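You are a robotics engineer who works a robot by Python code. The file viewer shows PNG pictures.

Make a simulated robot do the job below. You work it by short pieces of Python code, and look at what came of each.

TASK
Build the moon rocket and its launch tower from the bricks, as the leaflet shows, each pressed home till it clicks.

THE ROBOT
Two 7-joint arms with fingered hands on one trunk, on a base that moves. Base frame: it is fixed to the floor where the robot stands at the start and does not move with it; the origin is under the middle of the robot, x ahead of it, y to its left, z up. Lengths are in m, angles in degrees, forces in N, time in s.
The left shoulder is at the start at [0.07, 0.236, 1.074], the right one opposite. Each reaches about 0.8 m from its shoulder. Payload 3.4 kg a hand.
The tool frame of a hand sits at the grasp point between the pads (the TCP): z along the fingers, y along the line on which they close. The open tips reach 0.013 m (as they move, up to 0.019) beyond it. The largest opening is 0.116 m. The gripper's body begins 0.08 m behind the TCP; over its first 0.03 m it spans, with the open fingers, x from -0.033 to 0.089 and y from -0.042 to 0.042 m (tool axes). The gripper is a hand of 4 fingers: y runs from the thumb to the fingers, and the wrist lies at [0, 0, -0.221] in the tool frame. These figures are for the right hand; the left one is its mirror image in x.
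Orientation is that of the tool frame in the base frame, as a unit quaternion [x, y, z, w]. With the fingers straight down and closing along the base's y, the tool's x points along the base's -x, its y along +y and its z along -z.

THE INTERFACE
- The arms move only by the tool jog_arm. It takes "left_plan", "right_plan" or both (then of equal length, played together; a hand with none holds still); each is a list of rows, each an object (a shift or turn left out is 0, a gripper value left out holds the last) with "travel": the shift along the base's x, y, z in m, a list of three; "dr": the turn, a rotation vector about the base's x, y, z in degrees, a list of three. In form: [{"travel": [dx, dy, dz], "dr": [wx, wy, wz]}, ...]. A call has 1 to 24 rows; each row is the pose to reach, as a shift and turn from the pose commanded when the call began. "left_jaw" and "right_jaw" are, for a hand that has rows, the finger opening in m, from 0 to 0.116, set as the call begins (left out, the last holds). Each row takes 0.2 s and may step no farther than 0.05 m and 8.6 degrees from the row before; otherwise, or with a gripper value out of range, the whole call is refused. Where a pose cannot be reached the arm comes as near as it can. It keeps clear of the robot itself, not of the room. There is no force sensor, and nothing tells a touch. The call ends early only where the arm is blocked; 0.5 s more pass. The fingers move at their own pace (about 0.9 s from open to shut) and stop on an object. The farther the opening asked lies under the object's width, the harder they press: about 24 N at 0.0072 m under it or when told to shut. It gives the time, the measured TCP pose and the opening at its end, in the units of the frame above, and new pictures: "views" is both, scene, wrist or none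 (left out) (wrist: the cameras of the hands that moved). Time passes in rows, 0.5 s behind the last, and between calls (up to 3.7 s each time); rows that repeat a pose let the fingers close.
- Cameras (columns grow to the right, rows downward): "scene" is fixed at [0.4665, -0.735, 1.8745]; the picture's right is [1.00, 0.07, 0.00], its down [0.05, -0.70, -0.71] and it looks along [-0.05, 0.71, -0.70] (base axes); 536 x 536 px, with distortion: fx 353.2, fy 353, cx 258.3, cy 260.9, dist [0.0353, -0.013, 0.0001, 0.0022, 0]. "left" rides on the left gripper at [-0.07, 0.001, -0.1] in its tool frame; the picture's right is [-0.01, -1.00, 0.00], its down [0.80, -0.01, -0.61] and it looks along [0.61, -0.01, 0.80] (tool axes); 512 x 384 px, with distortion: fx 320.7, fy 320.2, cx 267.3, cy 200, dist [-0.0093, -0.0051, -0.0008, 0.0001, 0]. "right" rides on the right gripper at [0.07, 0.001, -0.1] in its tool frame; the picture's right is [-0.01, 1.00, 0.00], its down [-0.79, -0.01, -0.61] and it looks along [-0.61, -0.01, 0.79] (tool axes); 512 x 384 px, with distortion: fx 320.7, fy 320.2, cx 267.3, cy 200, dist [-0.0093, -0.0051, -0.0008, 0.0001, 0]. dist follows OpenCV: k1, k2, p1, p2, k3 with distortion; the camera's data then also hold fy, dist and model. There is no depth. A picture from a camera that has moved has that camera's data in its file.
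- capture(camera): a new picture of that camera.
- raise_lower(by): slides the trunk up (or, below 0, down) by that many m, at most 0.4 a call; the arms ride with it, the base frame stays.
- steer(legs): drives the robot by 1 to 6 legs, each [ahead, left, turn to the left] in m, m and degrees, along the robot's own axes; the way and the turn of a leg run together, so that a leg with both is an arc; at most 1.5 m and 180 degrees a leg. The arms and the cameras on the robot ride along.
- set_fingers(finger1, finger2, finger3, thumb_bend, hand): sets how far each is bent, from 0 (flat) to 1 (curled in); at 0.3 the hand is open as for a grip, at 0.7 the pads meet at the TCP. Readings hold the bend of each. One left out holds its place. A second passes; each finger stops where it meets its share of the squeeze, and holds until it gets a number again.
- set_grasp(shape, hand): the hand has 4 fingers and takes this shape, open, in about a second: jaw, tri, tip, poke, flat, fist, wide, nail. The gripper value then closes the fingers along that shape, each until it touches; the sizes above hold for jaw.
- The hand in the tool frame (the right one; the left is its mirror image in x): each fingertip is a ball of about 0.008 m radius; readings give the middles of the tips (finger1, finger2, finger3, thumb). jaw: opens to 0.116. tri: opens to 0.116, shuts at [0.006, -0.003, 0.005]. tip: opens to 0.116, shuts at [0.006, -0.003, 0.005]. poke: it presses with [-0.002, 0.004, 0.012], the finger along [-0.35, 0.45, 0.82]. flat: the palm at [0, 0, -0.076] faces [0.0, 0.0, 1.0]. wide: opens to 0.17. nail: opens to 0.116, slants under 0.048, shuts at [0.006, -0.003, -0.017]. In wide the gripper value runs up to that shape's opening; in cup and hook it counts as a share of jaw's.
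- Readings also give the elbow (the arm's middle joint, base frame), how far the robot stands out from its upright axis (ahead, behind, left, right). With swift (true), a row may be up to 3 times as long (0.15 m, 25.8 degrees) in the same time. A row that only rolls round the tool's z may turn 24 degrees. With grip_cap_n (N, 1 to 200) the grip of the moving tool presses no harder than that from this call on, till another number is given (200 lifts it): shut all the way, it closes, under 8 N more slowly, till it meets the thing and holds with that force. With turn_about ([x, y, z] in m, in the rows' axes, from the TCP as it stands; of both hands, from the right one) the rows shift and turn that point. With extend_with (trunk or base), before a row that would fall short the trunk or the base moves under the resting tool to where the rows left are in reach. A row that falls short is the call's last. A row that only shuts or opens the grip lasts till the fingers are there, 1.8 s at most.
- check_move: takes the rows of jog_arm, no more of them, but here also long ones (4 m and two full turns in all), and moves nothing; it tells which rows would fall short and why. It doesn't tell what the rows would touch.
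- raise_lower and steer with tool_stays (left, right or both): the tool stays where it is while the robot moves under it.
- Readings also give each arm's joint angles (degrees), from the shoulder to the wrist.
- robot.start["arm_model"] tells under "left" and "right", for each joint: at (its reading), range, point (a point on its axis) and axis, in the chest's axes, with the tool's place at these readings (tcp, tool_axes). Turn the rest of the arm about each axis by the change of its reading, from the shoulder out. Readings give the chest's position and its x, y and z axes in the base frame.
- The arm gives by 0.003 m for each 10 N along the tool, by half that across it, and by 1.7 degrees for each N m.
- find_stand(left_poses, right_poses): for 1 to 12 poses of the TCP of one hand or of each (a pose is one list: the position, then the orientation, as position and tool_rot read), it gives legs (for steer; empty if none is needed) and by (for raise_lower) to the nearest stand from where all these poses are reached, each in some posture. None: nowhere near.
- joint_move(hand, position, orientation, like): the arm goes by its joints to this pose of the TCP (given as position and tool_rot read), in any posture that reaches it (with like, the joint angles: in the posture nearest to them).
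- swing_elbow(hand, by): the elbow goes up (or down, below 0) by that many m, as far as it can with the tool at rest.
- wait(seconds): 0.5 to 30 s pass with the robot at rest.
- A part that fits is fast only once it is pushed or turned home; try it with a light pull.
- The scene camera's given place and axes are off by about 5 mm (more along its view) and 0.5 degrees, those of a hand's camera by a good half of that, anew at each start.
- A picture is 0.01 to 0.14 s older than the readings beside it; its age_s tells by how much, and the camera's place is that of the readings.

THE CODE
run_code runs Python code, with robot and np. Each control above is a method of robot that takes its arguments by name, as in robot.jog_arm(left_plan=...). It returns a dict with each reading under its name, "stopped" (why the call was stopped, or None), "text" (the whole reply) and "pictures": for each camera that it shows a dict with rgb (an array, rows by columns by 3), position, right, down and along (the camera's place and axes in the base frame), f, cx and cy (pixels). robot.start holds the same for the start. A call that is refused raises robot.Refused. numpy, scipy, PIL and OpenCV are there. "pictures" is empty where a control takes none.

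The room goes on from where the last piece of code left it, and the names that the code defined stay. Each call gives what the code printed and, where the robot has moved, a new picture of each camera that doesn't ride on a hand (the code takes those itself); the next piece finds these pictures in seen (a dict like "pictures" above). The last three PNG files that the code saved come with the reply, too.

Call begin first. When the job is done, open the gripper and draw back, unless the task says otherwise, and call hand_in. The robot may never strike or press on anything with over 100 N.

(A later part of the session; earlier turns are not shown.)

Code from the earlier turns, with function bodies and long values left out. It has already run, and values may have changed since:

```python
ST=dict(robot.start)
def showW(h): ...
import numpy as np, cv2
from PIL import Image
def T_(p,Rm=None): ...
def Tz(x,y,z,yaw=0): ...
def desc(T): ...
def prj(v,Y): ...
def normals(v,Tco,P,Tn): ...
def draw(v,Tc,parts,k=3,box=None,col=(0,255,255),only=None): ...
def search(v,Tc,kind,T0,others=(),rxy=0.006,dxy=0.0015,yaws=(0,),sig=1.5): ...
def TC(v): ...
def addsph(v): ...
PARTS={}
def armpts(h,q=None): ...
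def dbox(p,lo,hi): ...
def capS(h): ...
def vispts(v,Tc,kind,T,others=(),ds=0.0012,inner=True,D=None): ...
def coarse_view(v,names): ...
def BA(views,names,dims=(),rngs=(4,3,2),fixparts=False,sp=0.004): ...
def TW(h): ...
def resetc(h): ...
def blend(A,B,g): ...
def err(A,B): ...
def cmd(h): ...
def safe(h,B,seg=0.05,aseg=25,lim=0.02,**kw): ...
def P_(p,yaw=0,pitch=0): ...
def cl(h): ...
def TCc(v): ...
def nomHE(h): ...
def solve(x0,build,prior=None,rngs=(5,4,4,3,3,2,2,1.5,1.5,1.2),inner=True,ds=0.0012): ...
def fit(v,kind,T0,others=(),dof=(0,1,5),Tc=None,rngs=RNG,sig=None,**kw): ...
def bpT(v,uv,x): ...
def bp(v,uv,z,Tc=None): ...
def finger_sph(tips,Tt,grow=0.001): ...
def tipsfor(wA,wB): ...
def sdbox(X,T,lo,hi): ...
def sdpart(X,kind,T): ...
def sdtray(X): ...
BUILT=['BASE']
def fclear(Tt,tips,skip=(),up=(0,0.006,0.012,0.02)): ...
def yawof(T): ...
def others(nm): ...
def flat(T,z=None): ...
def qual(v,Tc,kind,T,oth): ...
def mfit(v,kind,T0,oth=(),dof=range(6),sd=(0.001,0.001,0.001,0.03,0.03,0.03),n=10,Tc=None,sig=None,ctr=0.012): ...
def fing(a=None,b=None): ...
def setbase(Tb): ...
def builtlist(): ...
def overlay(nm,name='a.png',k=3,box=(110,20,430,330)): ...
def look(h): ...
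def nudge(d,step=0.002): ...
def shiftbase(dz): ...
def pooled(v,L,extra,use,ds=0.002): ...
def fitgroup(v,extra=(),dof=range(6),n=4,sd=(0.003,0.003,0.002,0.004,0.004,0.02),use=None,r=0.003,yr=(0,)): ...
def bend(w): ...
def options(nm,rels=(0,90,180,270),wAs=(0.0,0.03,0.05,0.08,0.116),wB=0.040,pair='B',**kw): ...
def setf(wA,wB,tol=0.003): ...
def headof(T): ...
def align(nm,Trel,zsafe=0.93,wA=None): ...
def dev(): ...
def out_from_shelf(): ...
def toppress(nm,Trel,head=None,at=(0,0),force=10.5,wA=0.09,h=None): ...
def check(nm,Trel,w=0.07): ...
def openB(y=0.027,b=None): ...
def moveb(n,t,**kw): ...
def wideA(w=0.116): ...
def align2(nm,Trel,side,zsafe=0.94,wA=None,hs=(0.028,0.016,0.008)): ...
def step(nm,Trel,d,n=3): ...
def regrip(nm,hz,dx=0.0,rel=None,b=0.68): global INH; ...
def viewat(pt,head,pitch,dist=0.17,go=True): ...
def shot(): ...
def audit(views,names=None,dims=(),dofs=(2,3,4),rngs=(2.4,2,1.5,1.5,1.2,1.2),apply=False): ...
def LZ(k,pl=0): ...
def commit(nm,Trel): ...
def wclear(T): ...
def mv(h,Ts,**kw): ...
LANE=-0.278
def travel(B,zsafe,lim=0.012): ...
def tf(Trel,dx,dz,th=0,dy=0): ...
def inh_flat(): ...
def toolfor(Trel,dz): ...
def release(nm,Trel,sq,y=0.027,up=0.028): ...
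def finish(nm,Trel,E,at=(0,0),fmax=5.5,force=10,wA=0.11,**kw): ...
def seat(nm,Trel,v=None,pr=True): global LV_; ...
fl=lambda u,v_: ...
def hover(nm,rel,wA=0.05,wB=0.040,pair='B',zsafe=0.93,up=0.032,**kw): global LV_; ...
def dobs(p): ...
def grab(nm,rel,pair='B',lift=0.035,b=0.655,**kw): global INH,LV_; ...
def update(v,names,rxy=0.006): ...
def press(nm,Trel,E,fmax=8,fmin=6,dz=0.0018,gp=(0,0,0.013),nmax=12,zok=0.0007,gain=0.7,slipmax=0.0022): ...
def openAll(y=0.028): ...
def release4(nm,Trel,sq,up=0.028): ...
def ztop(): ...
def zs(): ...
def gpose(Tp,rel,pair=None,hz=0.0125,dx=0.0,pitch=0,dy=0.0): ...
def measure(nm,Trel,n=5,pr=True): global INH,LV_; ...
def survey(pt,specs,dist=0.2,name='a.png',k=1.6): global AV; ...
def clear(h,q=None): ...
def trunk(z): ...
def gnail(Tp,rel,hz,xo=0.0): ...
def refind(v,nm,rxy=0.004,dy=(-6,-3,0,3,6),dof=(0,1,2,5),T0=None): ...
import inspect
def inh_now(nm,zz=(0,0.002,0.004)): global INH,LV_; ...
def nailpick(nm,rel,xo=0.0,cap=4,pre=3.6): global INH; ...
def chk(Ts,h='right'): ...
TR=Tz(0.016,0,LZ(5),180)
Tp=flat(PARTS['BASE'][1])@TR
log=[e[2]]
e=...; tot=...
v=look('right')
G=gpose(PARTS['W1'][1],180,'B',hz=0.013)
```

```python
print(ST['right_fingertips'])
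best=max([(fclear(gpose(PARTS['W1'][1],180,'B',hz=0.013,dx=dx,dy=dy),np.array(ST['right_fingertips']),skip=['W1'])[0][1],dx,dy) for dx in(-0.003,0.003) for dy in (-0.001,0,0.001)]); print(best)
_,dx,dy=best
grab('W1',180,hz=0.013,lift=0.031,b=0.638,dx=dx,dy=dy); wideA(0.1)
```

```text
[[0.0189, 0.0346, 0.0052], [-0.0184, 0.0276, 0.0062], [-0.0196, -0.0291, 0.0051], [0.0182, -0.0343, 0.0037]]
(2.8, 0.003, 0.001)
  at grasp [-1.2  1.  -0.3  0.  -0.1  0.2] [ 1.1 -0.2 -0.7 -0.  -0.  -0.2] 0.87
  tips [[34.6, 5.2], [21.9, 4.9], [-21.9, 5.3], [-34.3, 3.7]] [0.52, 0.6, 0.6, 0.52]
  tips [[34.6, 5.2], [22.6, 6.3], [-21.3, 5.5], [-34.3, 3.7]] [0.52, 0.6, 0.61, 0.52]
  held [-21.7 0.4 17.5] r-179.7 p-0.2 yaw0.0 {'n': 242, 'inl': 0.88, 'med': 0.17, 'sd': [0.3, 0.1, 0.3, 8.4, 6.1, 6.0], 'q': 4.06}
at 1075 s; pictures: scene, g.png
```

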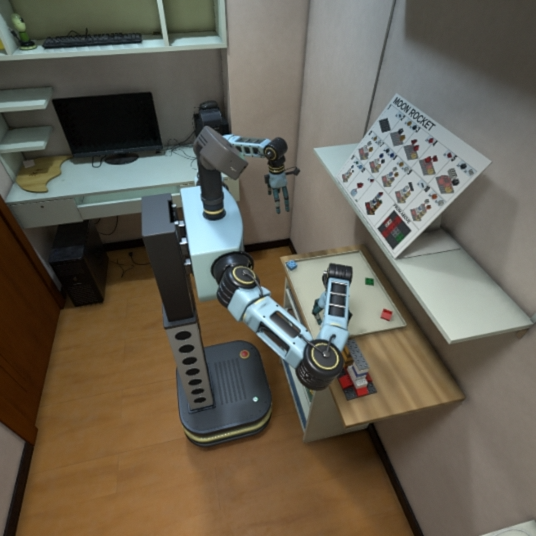

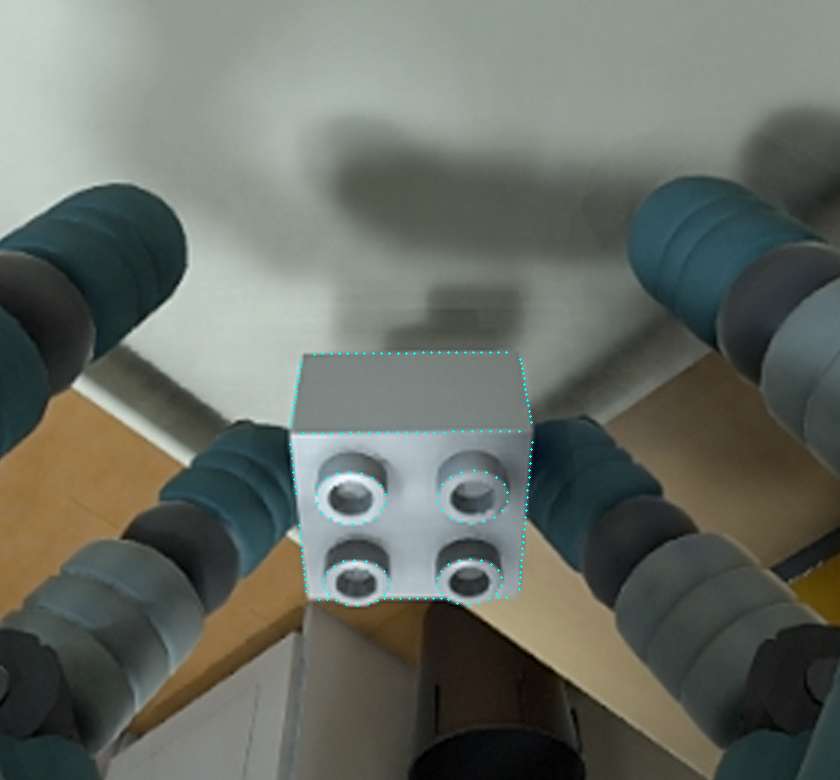

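```python
TR=Tz(-0.016,0,LZ(5,1),-180)
mv('right',P_([-0.295,0.325,1.005],225,0),step=0.025); mv('right',P_([-0.295,0.325,1.005],92,0))
E=align('W1',TR,zsafe=zs()); cl('right')
```

```text
off [0.3 -0.2 17.9] r-0.3 p-0.2 yaw0.1 | inhand [-21.5 0.2 16.4] r-179.9 p0.4 yaw-0.1 0.9 | base [-287.5 131.4 850.2] r-0.2 p0.2 yaw91.5 0.85
  off [0.6 0.3 7.5] r0.2 p-0.5 yaw0.3 | inhand [-21.4 0.2 16.3] r-180.0 p0.5 yaw-0.2 0.9 | base [-288.0 132.0 850.7] r-0.1 p0.2 yaw91.4 0.87
  off [-0.4 0.1 6.7] r0.1 p-0.5 yaw-0.1 | inhand [-21.5 0.2 16.3] r-180.0 p0.5 yaw-0.2 0.89 | base [-288.3 131.7 849.8] r-0.0 p0.1 yaw91.5 0.84
right W [-0.2865  0.0959  0.9831] z [ 0.004  0.001 -1.   ] x [ 0.02  -1.    -0.001] w 0.0991 q [72.5, 91.0, -68.7, 112.6, -88.4, 93.1, 20.6] el [-0.58  0.01  1.19] stop None
   clear {'up': 0.325, 'fore': 0.043, 'hand': 0.043, 'cam': 0.112, 'upM': 0.301, 'foreM': 0.191}
at 1087 s; pictures: scene, p.png
```

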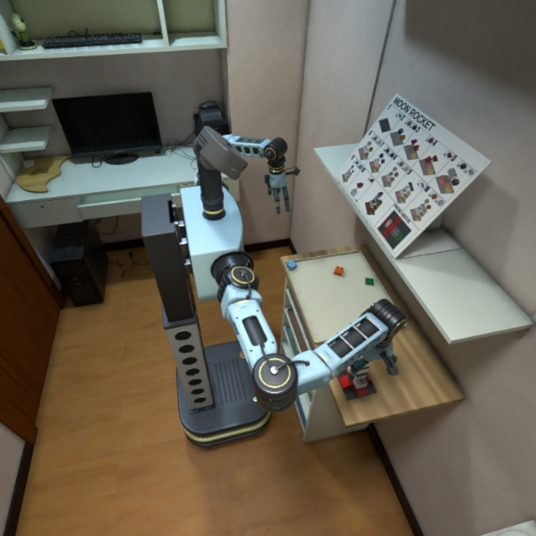

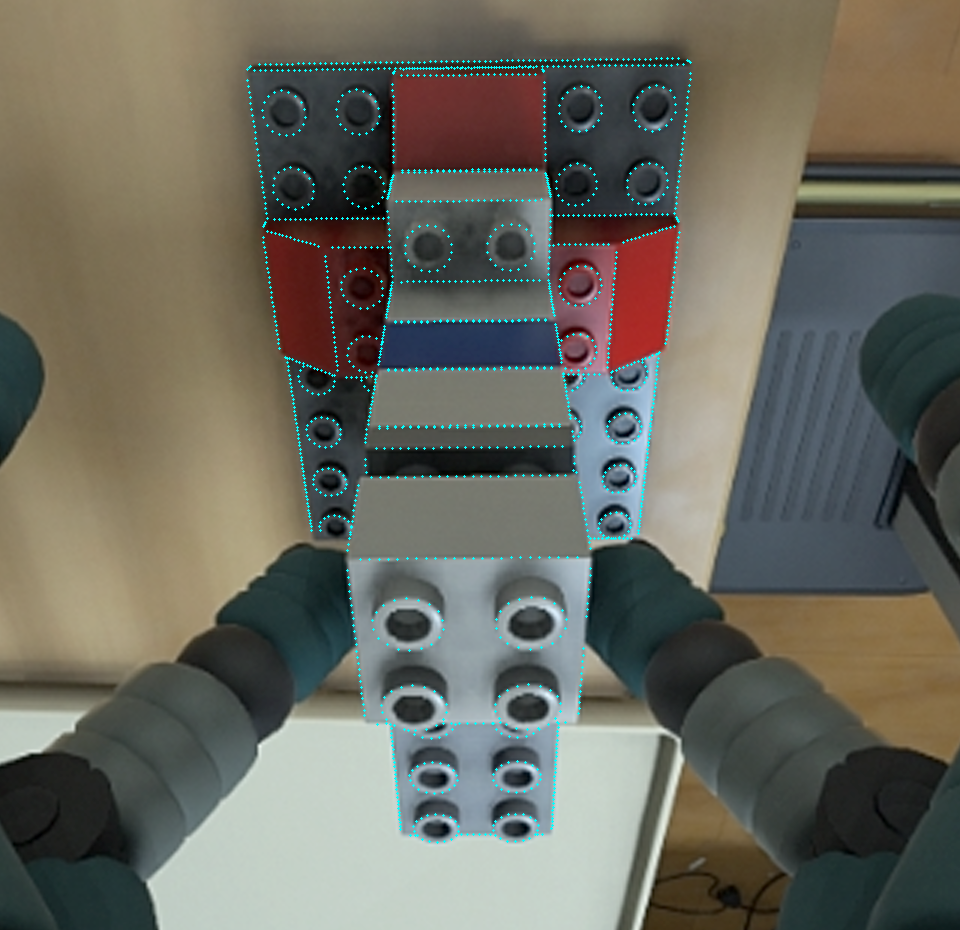

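```python
E=finish('W1',TR,E,force=10,fmax=4); print('W1' in BUILT)
```

```text
press [0.0 -0.0 4.7] r0.2 p-0.3 yaw-0.2 give -0.3 / 0.5 slip 0.1
   press [0.2 -0.1 3.7] r0.2 p-0.4 yaw-0.1 give 0.6 / 0.6 slip 0.0
   press [0.1 -0.0 3.5] r0.5 p0.1 yaw-0.0 give 1.7 / 2.0 slip 0.5
   press [0.2 -0.1 3.2] r0.3 p-0.6 yaw-0.0 give 2.9 / 3.0 slip 0.8
   press [0.1 -0.1 2.9] r0.1 p-0.4 yaw0.1 give 3.9 / 4.0 slip 1.3
   press [0.1 -0.1 0.0] r0.1 p-0.1 yaw0.1 give 2.8 / 2.7 slip 1.4
   press [-0.0 -0.1 -0.1] r0.1 p0.0 yaw0.1 give 4.0 / 3.7 slip 1.9
   opened 1 [ 31.7 -32.1]
  seat W1 [-0.3 0.1 -0.2] r0.4 p0.3 yaw-0.1 0.93 | xy fixed [0.0 0.0 0.1] r0.1 p0.1 yaw0.0 0.91 | base [-288.8 131.8 851.5] r-0.0 p0.1 yaw91.3 0.85
   top press [ 4.9  8.4 10.7] travel 11.1 [-0.2 -0.  10.7  0.5 -0.9 -0.1]
  tips [[57.5, 5.5], [42.5, 5.3], [-41.4, 5.6], [-59.2, 5.7]] [0.35, 0.47, 0.47, 0.35]
  seat W1 [0.0 0.1 -0.1] r0.4 p0.1 yaw-0.2 0.94 | xy fixed [0.0 0.0 -0.1] r0.2 p0.1 yaw0.0 0.94 | base [-289.1 132.0 850.6] r0.1 p0.1 yaw91.2 0.85
committed W1
True
at 1103 s; pictures: scene, p.png, r.png
```

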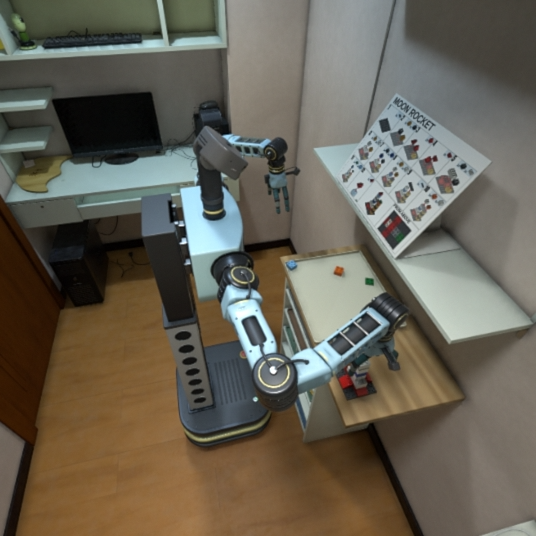

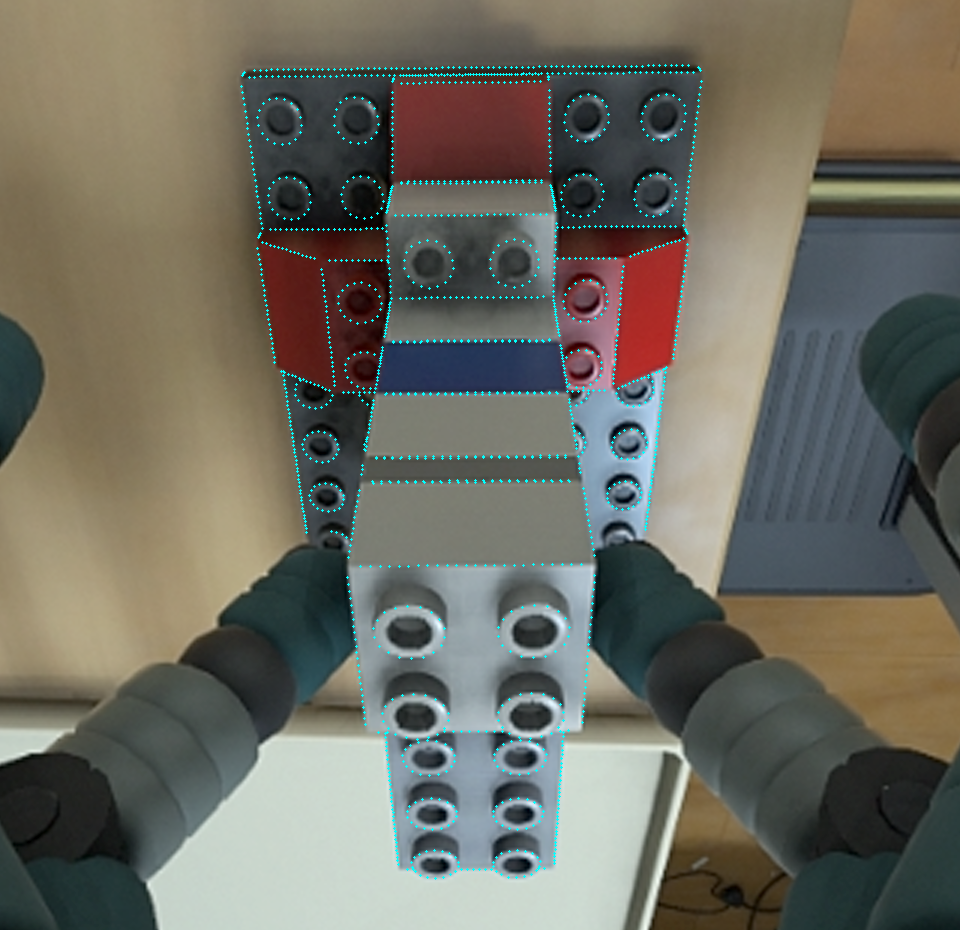

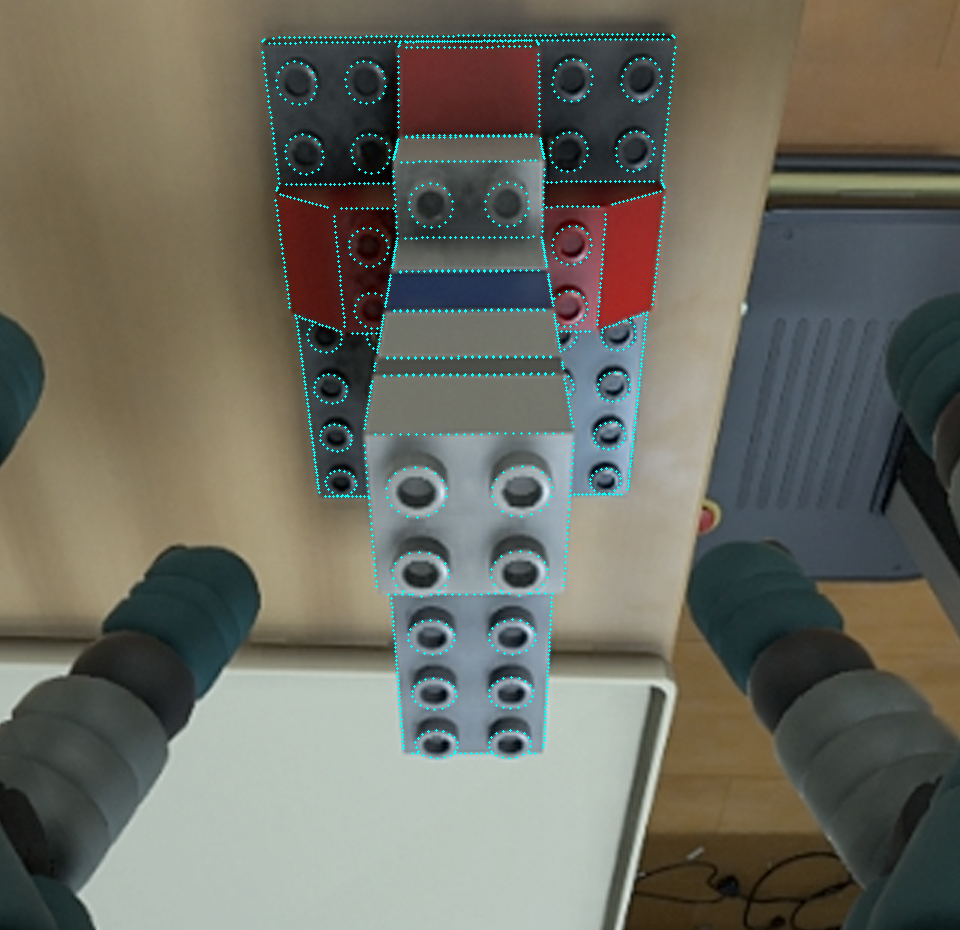

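```python
print(zs())
mv('right',T_([0,0,0.02])@cmd('right'),step=0.02)
safe('right',P_([-0.285,0.40,1.025],92,0),seg=0.1,lim=0.012); safe('right',P_([-0.278,0.50,0.93],92,0),seg=0.1,lim=0.012); trunk(1.14)
G=gpose(PARTS['O'][1],0,'B',hz=0.012); chk([T_([0,0,0.03])@G,G])
hover('O',0,wA=0.05,wB=0.04,hz=0.012,zsafe=0.91,up=0.03)
```

```text
1.0229
chest 1.1395 left z 1.005
every row is in reach
right fingertips at the last pose, as now bent (base frame): [[0.653, 0.243, 0.867], [0.682, 0.272, 0.867], [0.763, 0.238, 0.867], [0.763, 0.199, 0.867]]
O [-156.3 553.7 855.0] r0.0 p0.0 yaw50.4 {'n': 254, 'inl': 0.9, 'med': 0.14, 'q': 3.48} moved [ 0.4  0.6 -0.   0.   0.   0.2]
right W [-0.1686  0.5383  0.9011] z [-0.001 -0.002 -1.   ] x [-0.642 -0.767  0.003] w 0.0537 q [84.1, 7.3, -84.3, 71.3, -97.3, 92.8, 103.6] el [-0.33  0.28  1.11] stop None
   clear {'up': 0.097, 'fore': 0.02, 'hand': 0.02, 'cam': 0.159, 'upM': 0.097, 'foreM': 0.107}
at 1120 s; pictures: scene, h.png
```

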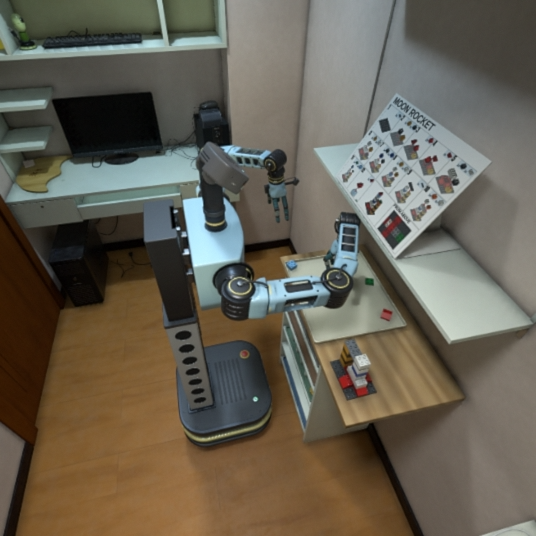

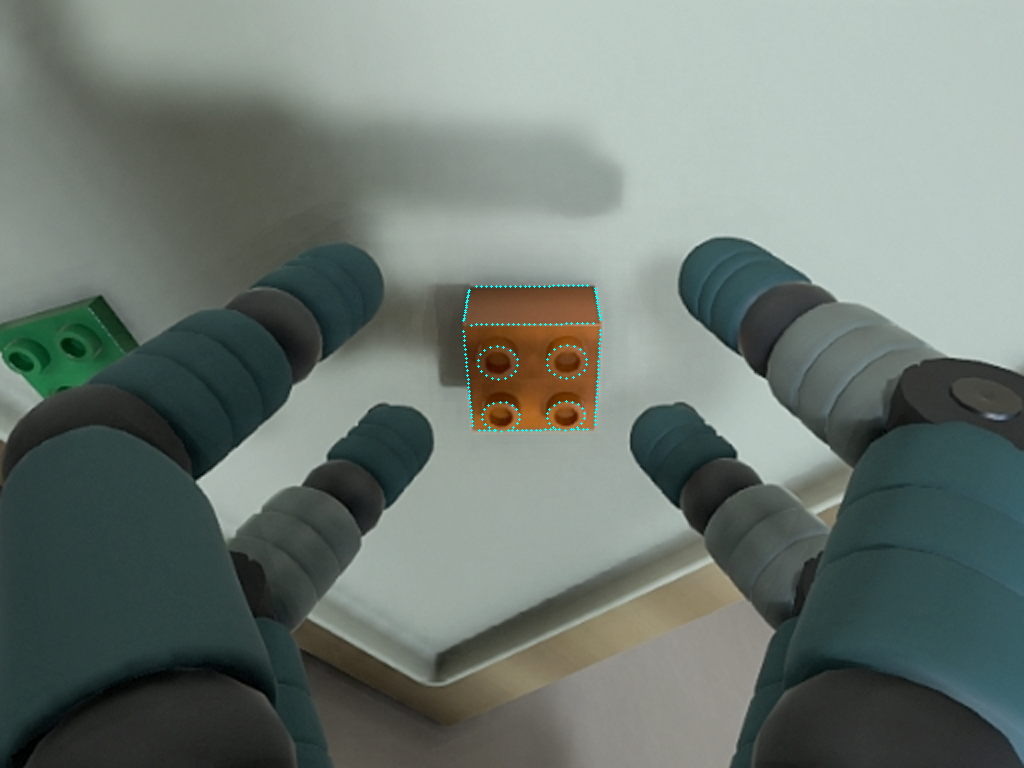

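```python
grab('O',0,hz=0.012,lift=0.028,b=0.638); wideA(0.1)
A=cmd('right'); A[0,3]=LANE; safe('right',A,seg=0.06,lim=0.012)
safe('right',P_([-0.285,0.44,1.0],92,0),seg=0.1,aseg=45,lim=0.012); trunk(1.18)
TR=Tz(0.048,0,LZ(5,1),0); E=align('O',TR,zsafe=zs()); cl('right')
```

```text
at grasp [-0.2  0.3  0.4  0.  -0.1  0.1] [-1.9  0.  -0.9 -0.  -0.  -0. ] 0.9
  tips [[35.2, 5.5], [21.9, 6.4], [-22.0, 4.0], [-34.2, 4.9]] [0.52, 0.6, 0.61, 0.52]
  tips [[35.2, 5.5], [21.2, 5.8], [-22.3, 7.0], [-34.2, 4.9]] [0.52, 0.61, 0.6, 0.52]
  held [-19.7 -0.1 16.6] r-179.1 p-0.1 yaw-179.7 {'n': 247, 'inl': 0.87, 'med': 0.17, 'sd': [0.2, 0.1, 0.3, 8.4, 6.1, 5.9], 'q': 3.25}
chest 1.1808 left z 1.0474
  off [-0.1 2.5 17.8] r0.8 p0.7 yaw0.5 | inhand [-19.9 1.5 16.6] r-179.2 p-0.6 yaw179.9 0.88 | base [-288.3 132.5 849.0] r-0.2 p-0.1 yaw91.1 0.84
  off [-0.4 -0.1 7.2] r0.4 p0.4 yaw-0.2 | inhand [-19.8 1.5 16.6] r-179.2 p-0.6 yaw179.9 0.89 | base [-288.8 132.5 850.0] r0.0 p-0.0 yaw91.3 0.81
  off [-0.2 -0.3 5.9] r0.2 p0.4 yaw-0.2 | inhand [-19.8 1.5 16.6] r-179.3 p-0.6 yaw179.9 0.89 | base [-289.7 132.5 849.9] r0.4 p0.0 yaw91.5 0.79
right W [-0.2872  0.1604  0.9801] z [ 0.011  0.006 -1.   ] x [ 0.02  -1.    -0.005] w 0.0991 q [79.5, 85.9, -74.9, 120.1, -88.5, 93.8, 33.1] el [-0.56  0.01  1.18] stop None
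   clear {'up': 0.302, 'fore': 0.045, 'hand': 0.045, 'cam': 0.114, 'upM': 0.27, 'foreM': 0.17}
at 1143 s; pictures: scene, g.png, p.png
```

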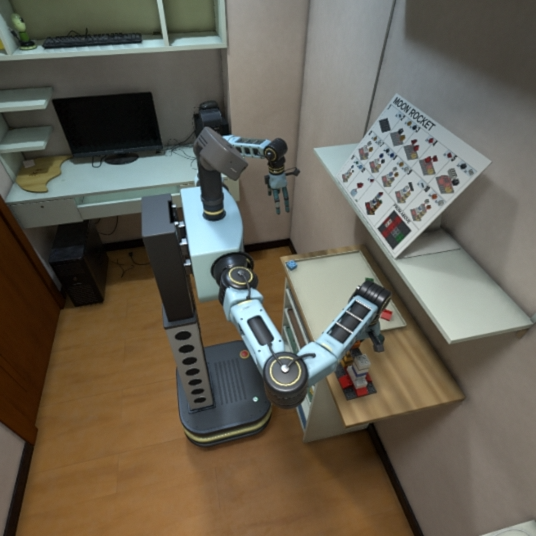

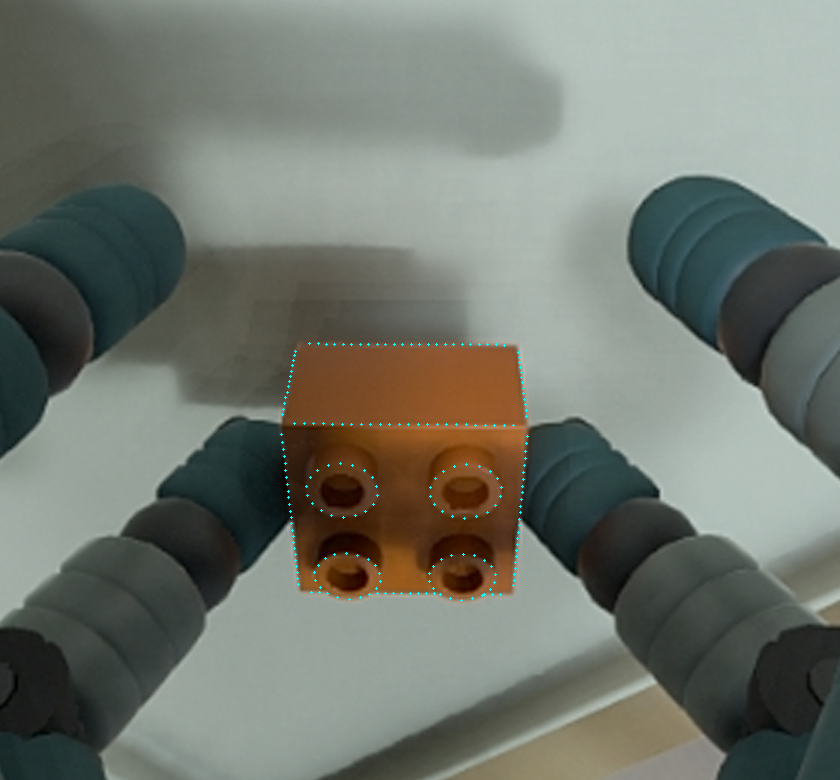

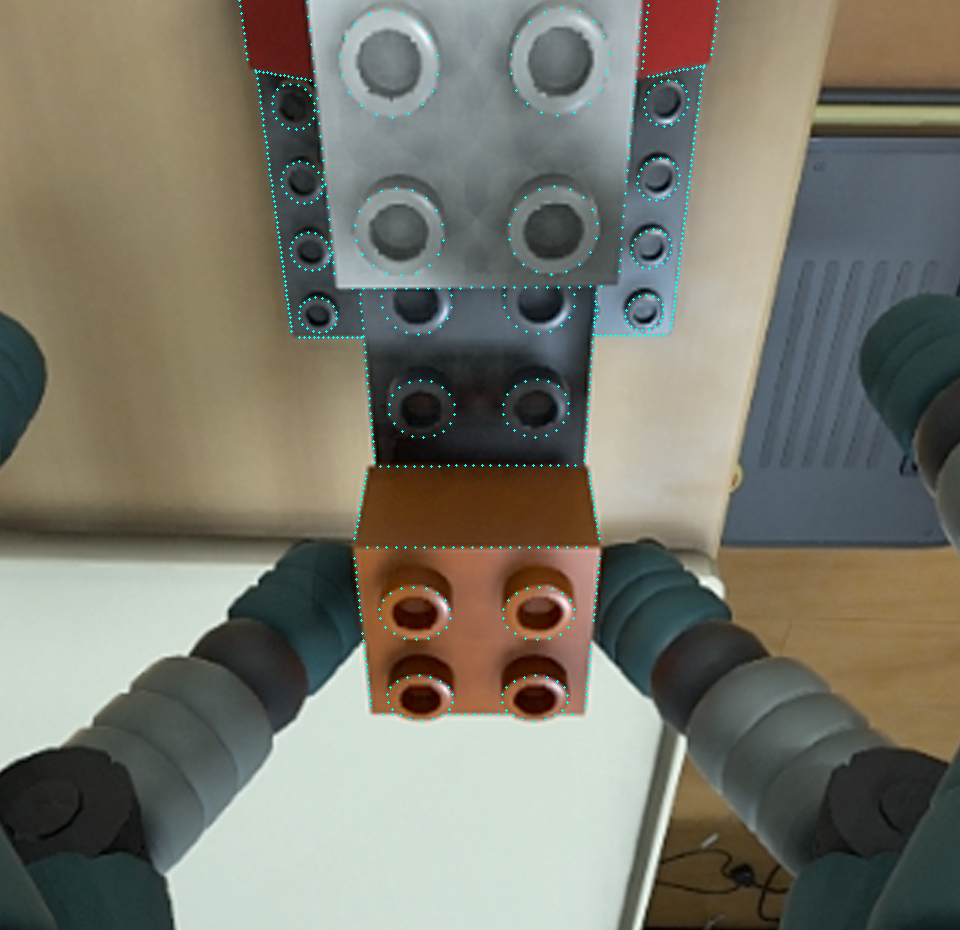

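```python
E=finish('O',TR,E,force=10,fmax=4); print('O' in BUILT)
```

```text
press [-0.0 -0.3 4.4] r0.4 p0.4 yaw0.1 give 0.3 / 0.3 slip -0.0
   press [0.4 0.0 3.3] r0.4 p0.3 yaw0.2 give 1.0 / 2.0 slip 0.0
   press [0.2 0.0 3.3] r0.5 p0.3 yaw0.1 give 2.2 / 3.2 slip 0.5
   press [0.1 -0.0 3.1] r0.6 p0.2 yaw0.1 give 3.0 / 3.4 slip 1.3
   press [0.1 0.0 2.8] r0.9 p-0.0 yaw0.0 give 4.0 / 4.7 slip 1.8
   press [0.2 0.0 1.1] r0.9 p-1.3 yaw-0.0 give 3.9 / 4.3 slip 1.8
   press [0.2 -0.0 0.1] r0.6 p0.1 yaw0.0 give 4.5 / 3.9 slip 2.1
   opened 1 [ 32.3 -31.6]
  seat O [0.4 -0.1 -0.4] r0.1 p0.1 yaw-0.0 0.92 | xy fixed [0.0 0.0 -0.0] r0.2 p0.4 yaw0.0 0.91 | base [-289.6 132.0 850.6] r0.4 p0.0 yaw91.1 0.84
   top press [ 5.8  7.9 10.9] travel 11.6 [-0.9  0.  10.9  0.7 -0.6 -0.2]
  tips [[59.0, 5.1], [41.3, 6.1], [-41.2, 5.0], [-59.1, 5.3]] [0.35, 0.47, 0.47, 0.34]
  seat O [0.4 -0.1 -0.4] r0.2 p0.1 yaw-0.2 0.91 | xy fixed [0.0 0.0 0.0] r0.4 p0.4 yaw0.0 0.91 | base [-288.9 132.8 850.5] r-0.0 p0.0 yaw91.2 0.83
committed O
True
at 1159 s; pictures: scene, p.png, r.png
```

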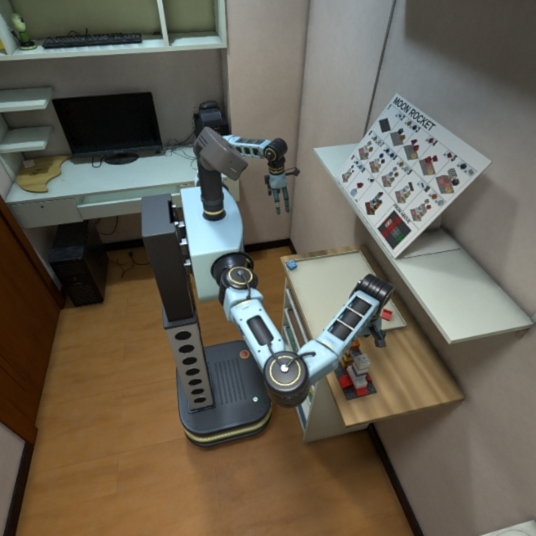

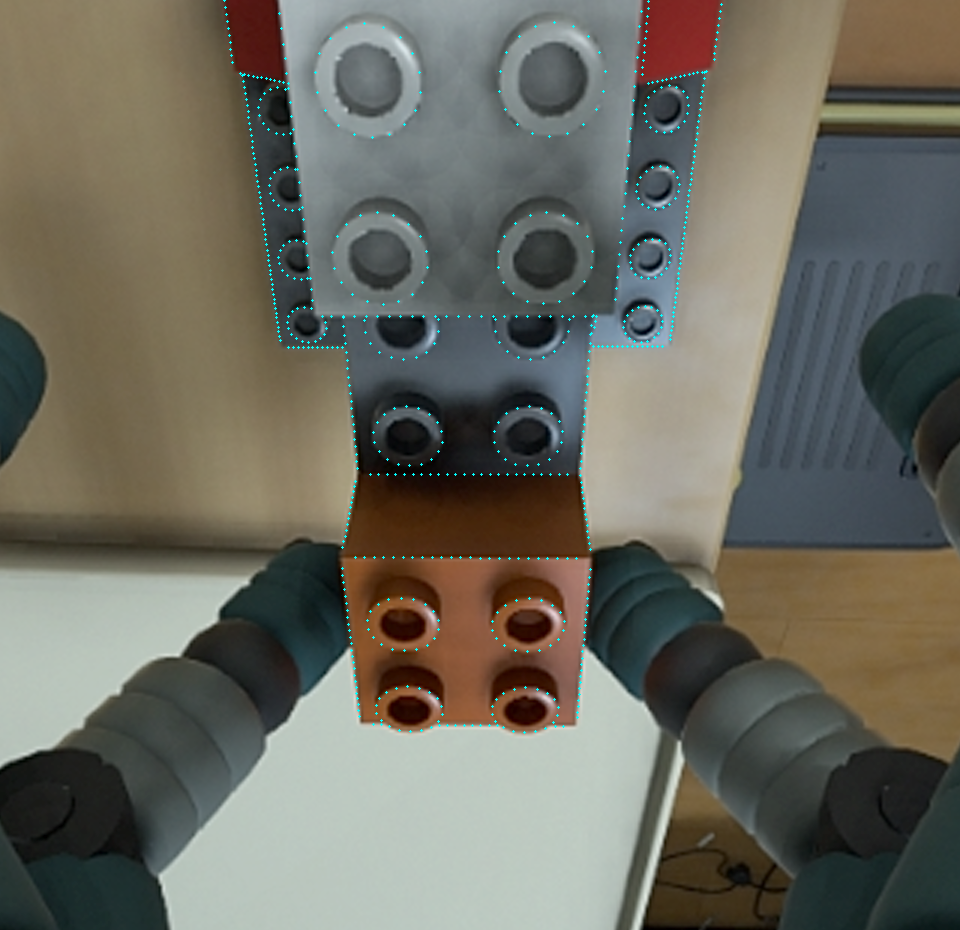

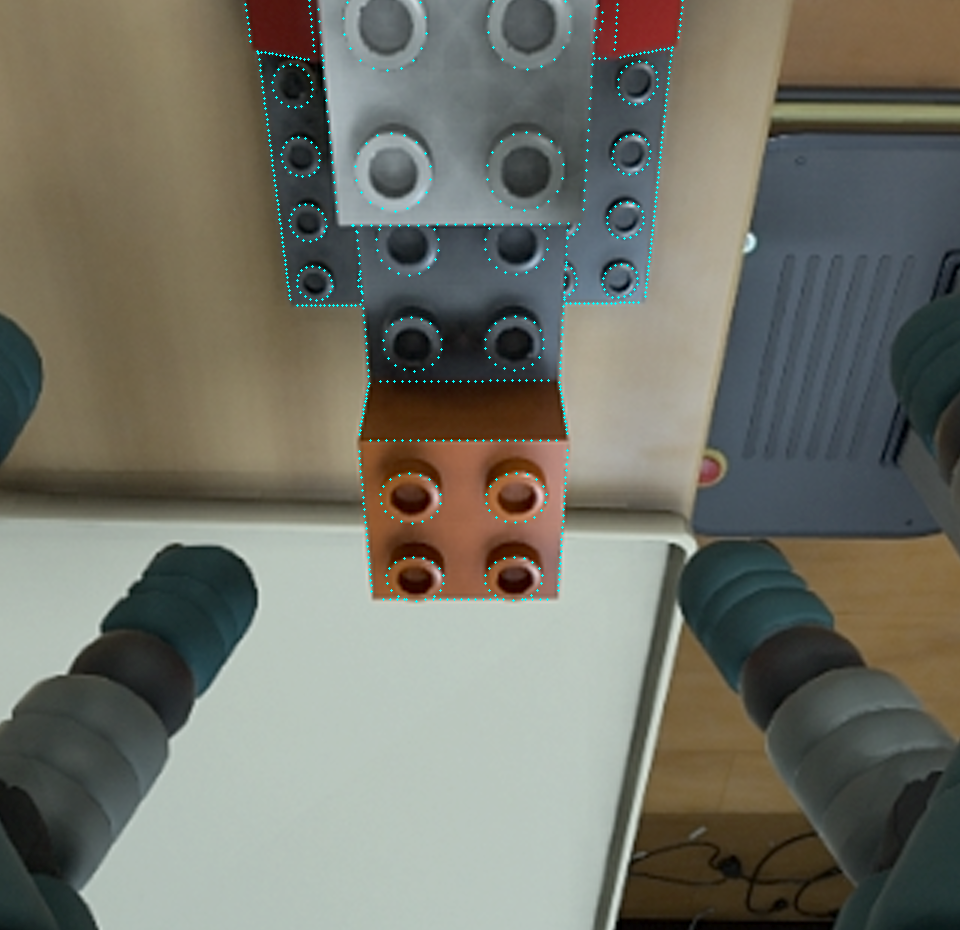

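```python
mv('right',T_([0,0,0.02])@cmd('right'),step=0.02)
safe('right',P_([-0.285,0.40,1.025],92,0),seg=0.1,lim=0.012); safe('right',P_([-0.29,0.48,0.95],100,0),seg=0.1,lim=0.012); trunk(1.14)
moveb(-0.677,0.62); cl('right'); showW('left')
setf(0.08,0.0,0.002)
G=gpose(PARTS['LB'][1],90,'B',hz=0.0192+0.0115); chk([T_([0,0,0.03])@G,G])
safe('right',T_([0,0,0.03])@G,seg=0.1,lim=0.012)
v=look('right'); Tk,inf=refind(v,'LB',rxy=0.01,dy=(-6,0,6)); print(desc(Tk),inf)
Image.fromarray(draw(v,v['Tc'],[(PARTS['LB'][0],Tk)],2)).save('h.png'); cl('right')
```

```text
chest 1.1411 left z 1.0021
base [-0.6788  0.6209  0.    ] 17.6 None
right W [-0.2897  0.5802  0.9539] z [-0.003  0.003 -1.   ] x [ 0.171 -0.985 -0.003] w 0.1032 q [85.1, 27.5, -79.1, 112.0, -90.8, 99.5, 74.2] el [-0.35  0.28  1.13] stop None
   clear {'up': 0.11, 'fore': 0.048, 'hand': 0.048, 'cam': 0.13, 'upM': 0.113, 'foreM': 0.123}
left W [-0.3379  0.9221  1.0021] z [ 0.084 -0.005 -0.996] x [-0.996 -0.002 -0.084] w 0.1155 q [128.1, 87.9, -110.1, 136.5, -79.6, 98.0, -40.9] el [-0.57  1.13  1.16] stop None
every row is in reach
right fingertips at the last pose, as now bent (base frame): [[0.522, 0.215, 0.885], [0.527, 0.269, 0.885], [0.541, 0.281, 0.885], [0.596, 0.279, 0.885]]
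[-329.5 628.8 854.1] r0.0 p0.0 yaw22.3 {'n': 258, 'inl': 0.9, 'med': 0.19, 'q': 3.77}
right W [-0.3229  0.6098  0.9209] z [-0.003 -0.003 -1.   ] x [ 0.386 -0.923  0.002] w 0.0828 q [82.3, 22.4, -83.0, 114.6, -94.7, 96.7, 69.0] el [-0.35  0.31  1.11] stop None
   clear {'up': 0.111, 'fore': 0.088, 'hand': 0.088, 'cam': 0.166, 'upM': 0.113, 'foreM': 0.123}
at 1175 s; pictures: scene, h.png
```

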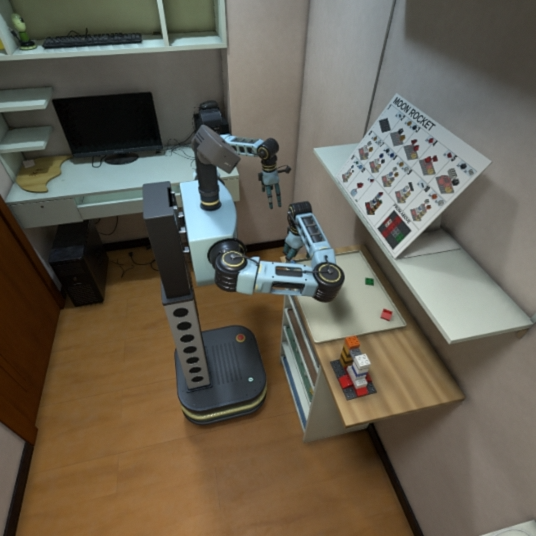

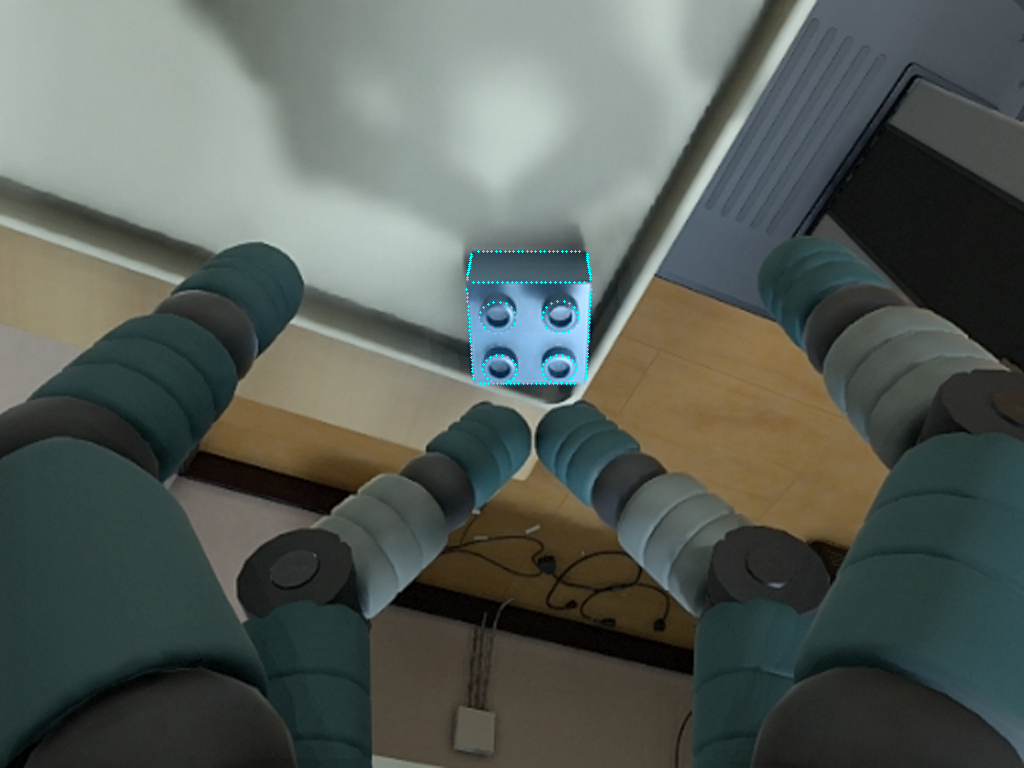

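```python
PARTS['LB'][1]=Tk
G=gpose(Tk,90,'B',hz=0.0192+0.0105)
e=mv('right',T_([0,0,0.004])@G,step=0.008,contact=True); print(e.round(1))
e=mv('right',G,step=0.002,contact=True); print(e.round(1))
dvec=G[:3,0].copy(); dvec[2]=0
e=mv('right',T_(dvec*0.015)@G,step=0.004,contact=True); print(e.round(1))
v=look('right'); T2,inf=refind(v,'LB',rxy=0.008,dy=(-6,0,6),T0=T_(dvec*0.012)@Tk); print(desc(T2),inf,err(Tk,T2).round(1))
Image.fromarray(draw(v,v['Tc'],[(PARTS['LB'][0],T2)],2)).save('h.png')
```

```text
[ 0.2  0.3 -0.1 -0.2  0.2  0.4]
[-1.2  0.9  2.7  0.3  0.   0. ]
[-0.1  2.   3.5  0.4 -0.2 -0.1]
[-322.3 614.3 851.8] r0.0 p0.0 yaw22.0 {'n': 158, 'inl': 0.92, 'med': 0.19, 'q': 3.19} [  7.1 -14.6  -2.3   0.    0.   -0.3]
at 1179 s; pictures: scene, h.png
```

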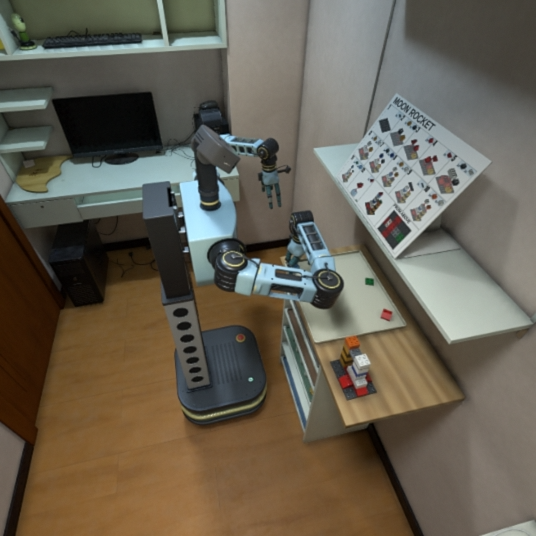

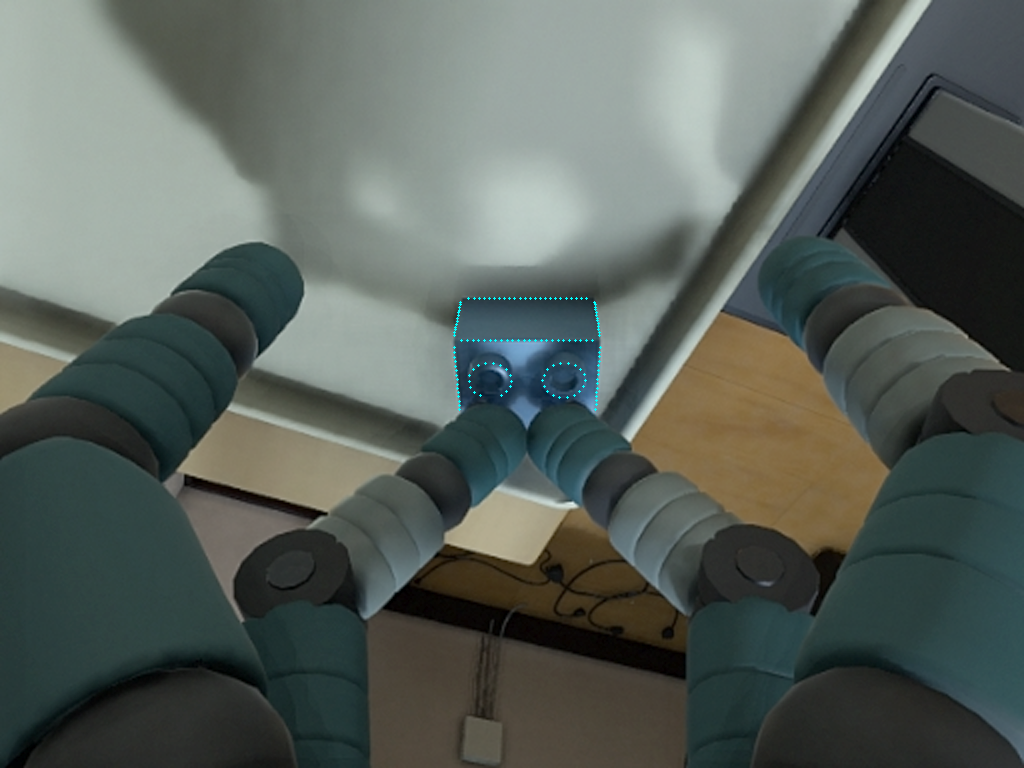

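```python
G2=T_([0,0,0.0015])@G
e=mv('right',T_(dvec*0.02)@G2,step=0.004,contact=True); print(e.round(1))
e=mv('right',T_(dvec*0.11)@G2,step=0.008,contact=True); print(e.round(1))
mv('right',T_([0,0,0.03])@cmd('right'),step=0.01,contact=True)
v=look('right'); T2,inf=refind(v,'LB',rxy=0.008,dy=(-6,0,6),T0=T_(dvec*0.11)@Tk); print(desc(T2),inf); PARTS['LB'][1]=flat(T2,0.855)
im=draw(v,v['Tc'],[(PARTS['LB'][0],T2)],2); Image.fromarray(im).save('h.png')
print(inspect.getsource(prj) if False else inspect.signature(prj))
```

```text
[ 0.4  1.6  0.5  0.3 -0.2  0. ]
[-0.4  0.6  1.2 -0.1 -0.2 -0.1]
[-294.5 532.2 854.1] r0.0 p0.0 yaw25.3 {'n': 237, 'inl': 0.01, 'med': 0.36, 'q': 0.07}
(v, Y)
at 1184 s; pictures: scene, h.png
```

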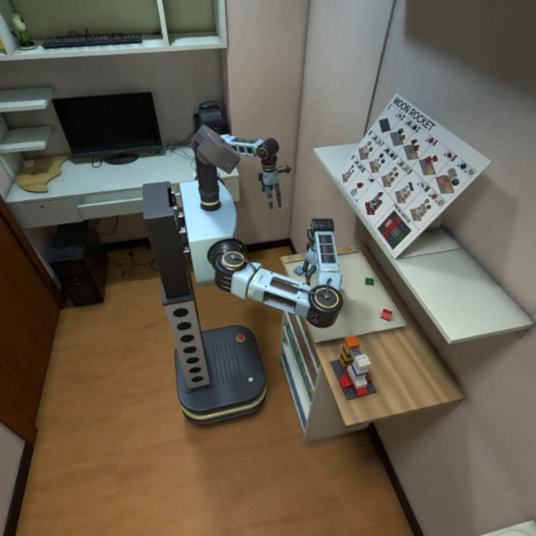

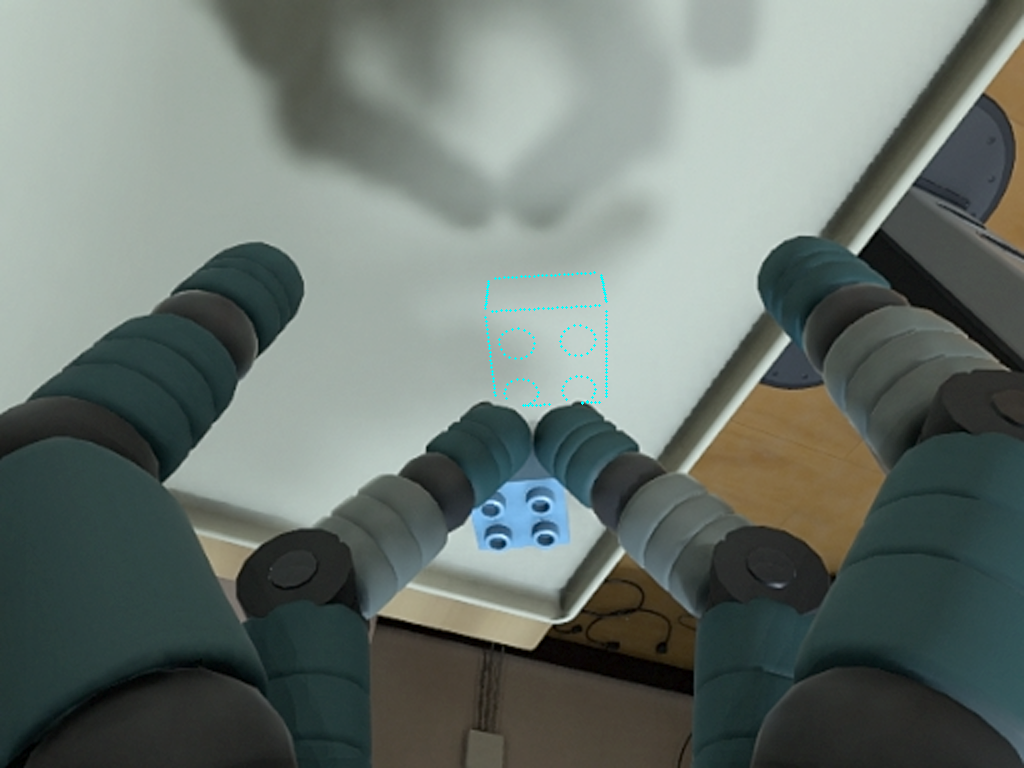

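```python
fing(None,bend(0.06))
mv('right',T_(dvec*0.045+[0,0,0.028])@G,step=0.02)
v=look('right'); T2,inf=refind(v,'LB',rxy=0.014,dy=(-3,0,9),T0=T_(dvec*0.042)@Tk); print(desc(T2),inf); PARTS['LB'][1]=flat(T2,0.855)
Image.fromarray(draw(v,v['Tc'],[(PARTS['LB'][0],T2)],2)).save('h.png')
options('LB',hz=0.012,wB=0.04,wAs=(0.03,0.05,0.08))
```

```text
tips [[48.8, 5.3], [38.1, 4.7], [-38.0, 5.3], [-49.2, 4.9]] [0.42, 0.49, 0.5, 0.41]
[-309.9 593.3 854.2] r0.0 p0.0 yaw28.0 {'n': 258, 'inl': 0.88, 'med': 0.17, 'q': 3.55}
LB rel 0 head 28 [(0.03, ('tray', -9.0)), (0.05, ('tray', -5.4)), (0.08, ('tray', 1.7))]
Traceback (most recent call last):
  File "code132", line 6, in <module>
    options('LB',hz=0.012,wB=0.04,wAs=(0.03,0.05,0.08))
    ~~~~~~~^^^^^^^^^^^^^^^^^^^^^^^^^^^^^^^^^^^^^^^^^^^^
  File "code44", line 14, in options
    f=fclear(G,tipsfor(wA,wB) if pair=='B' else tipsfor(wB,wA),skip=[nm]); f=[x for x in f if not(x[0]=='tray' and x[1]>=kw.get('hz',0.0125)*1000-8.2)]; o.append((wA,f[0]))
                                                                                                                                                                      ~^^^
IndexError: list index out of range
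at 1187 s; pictures: scene, h.png
```

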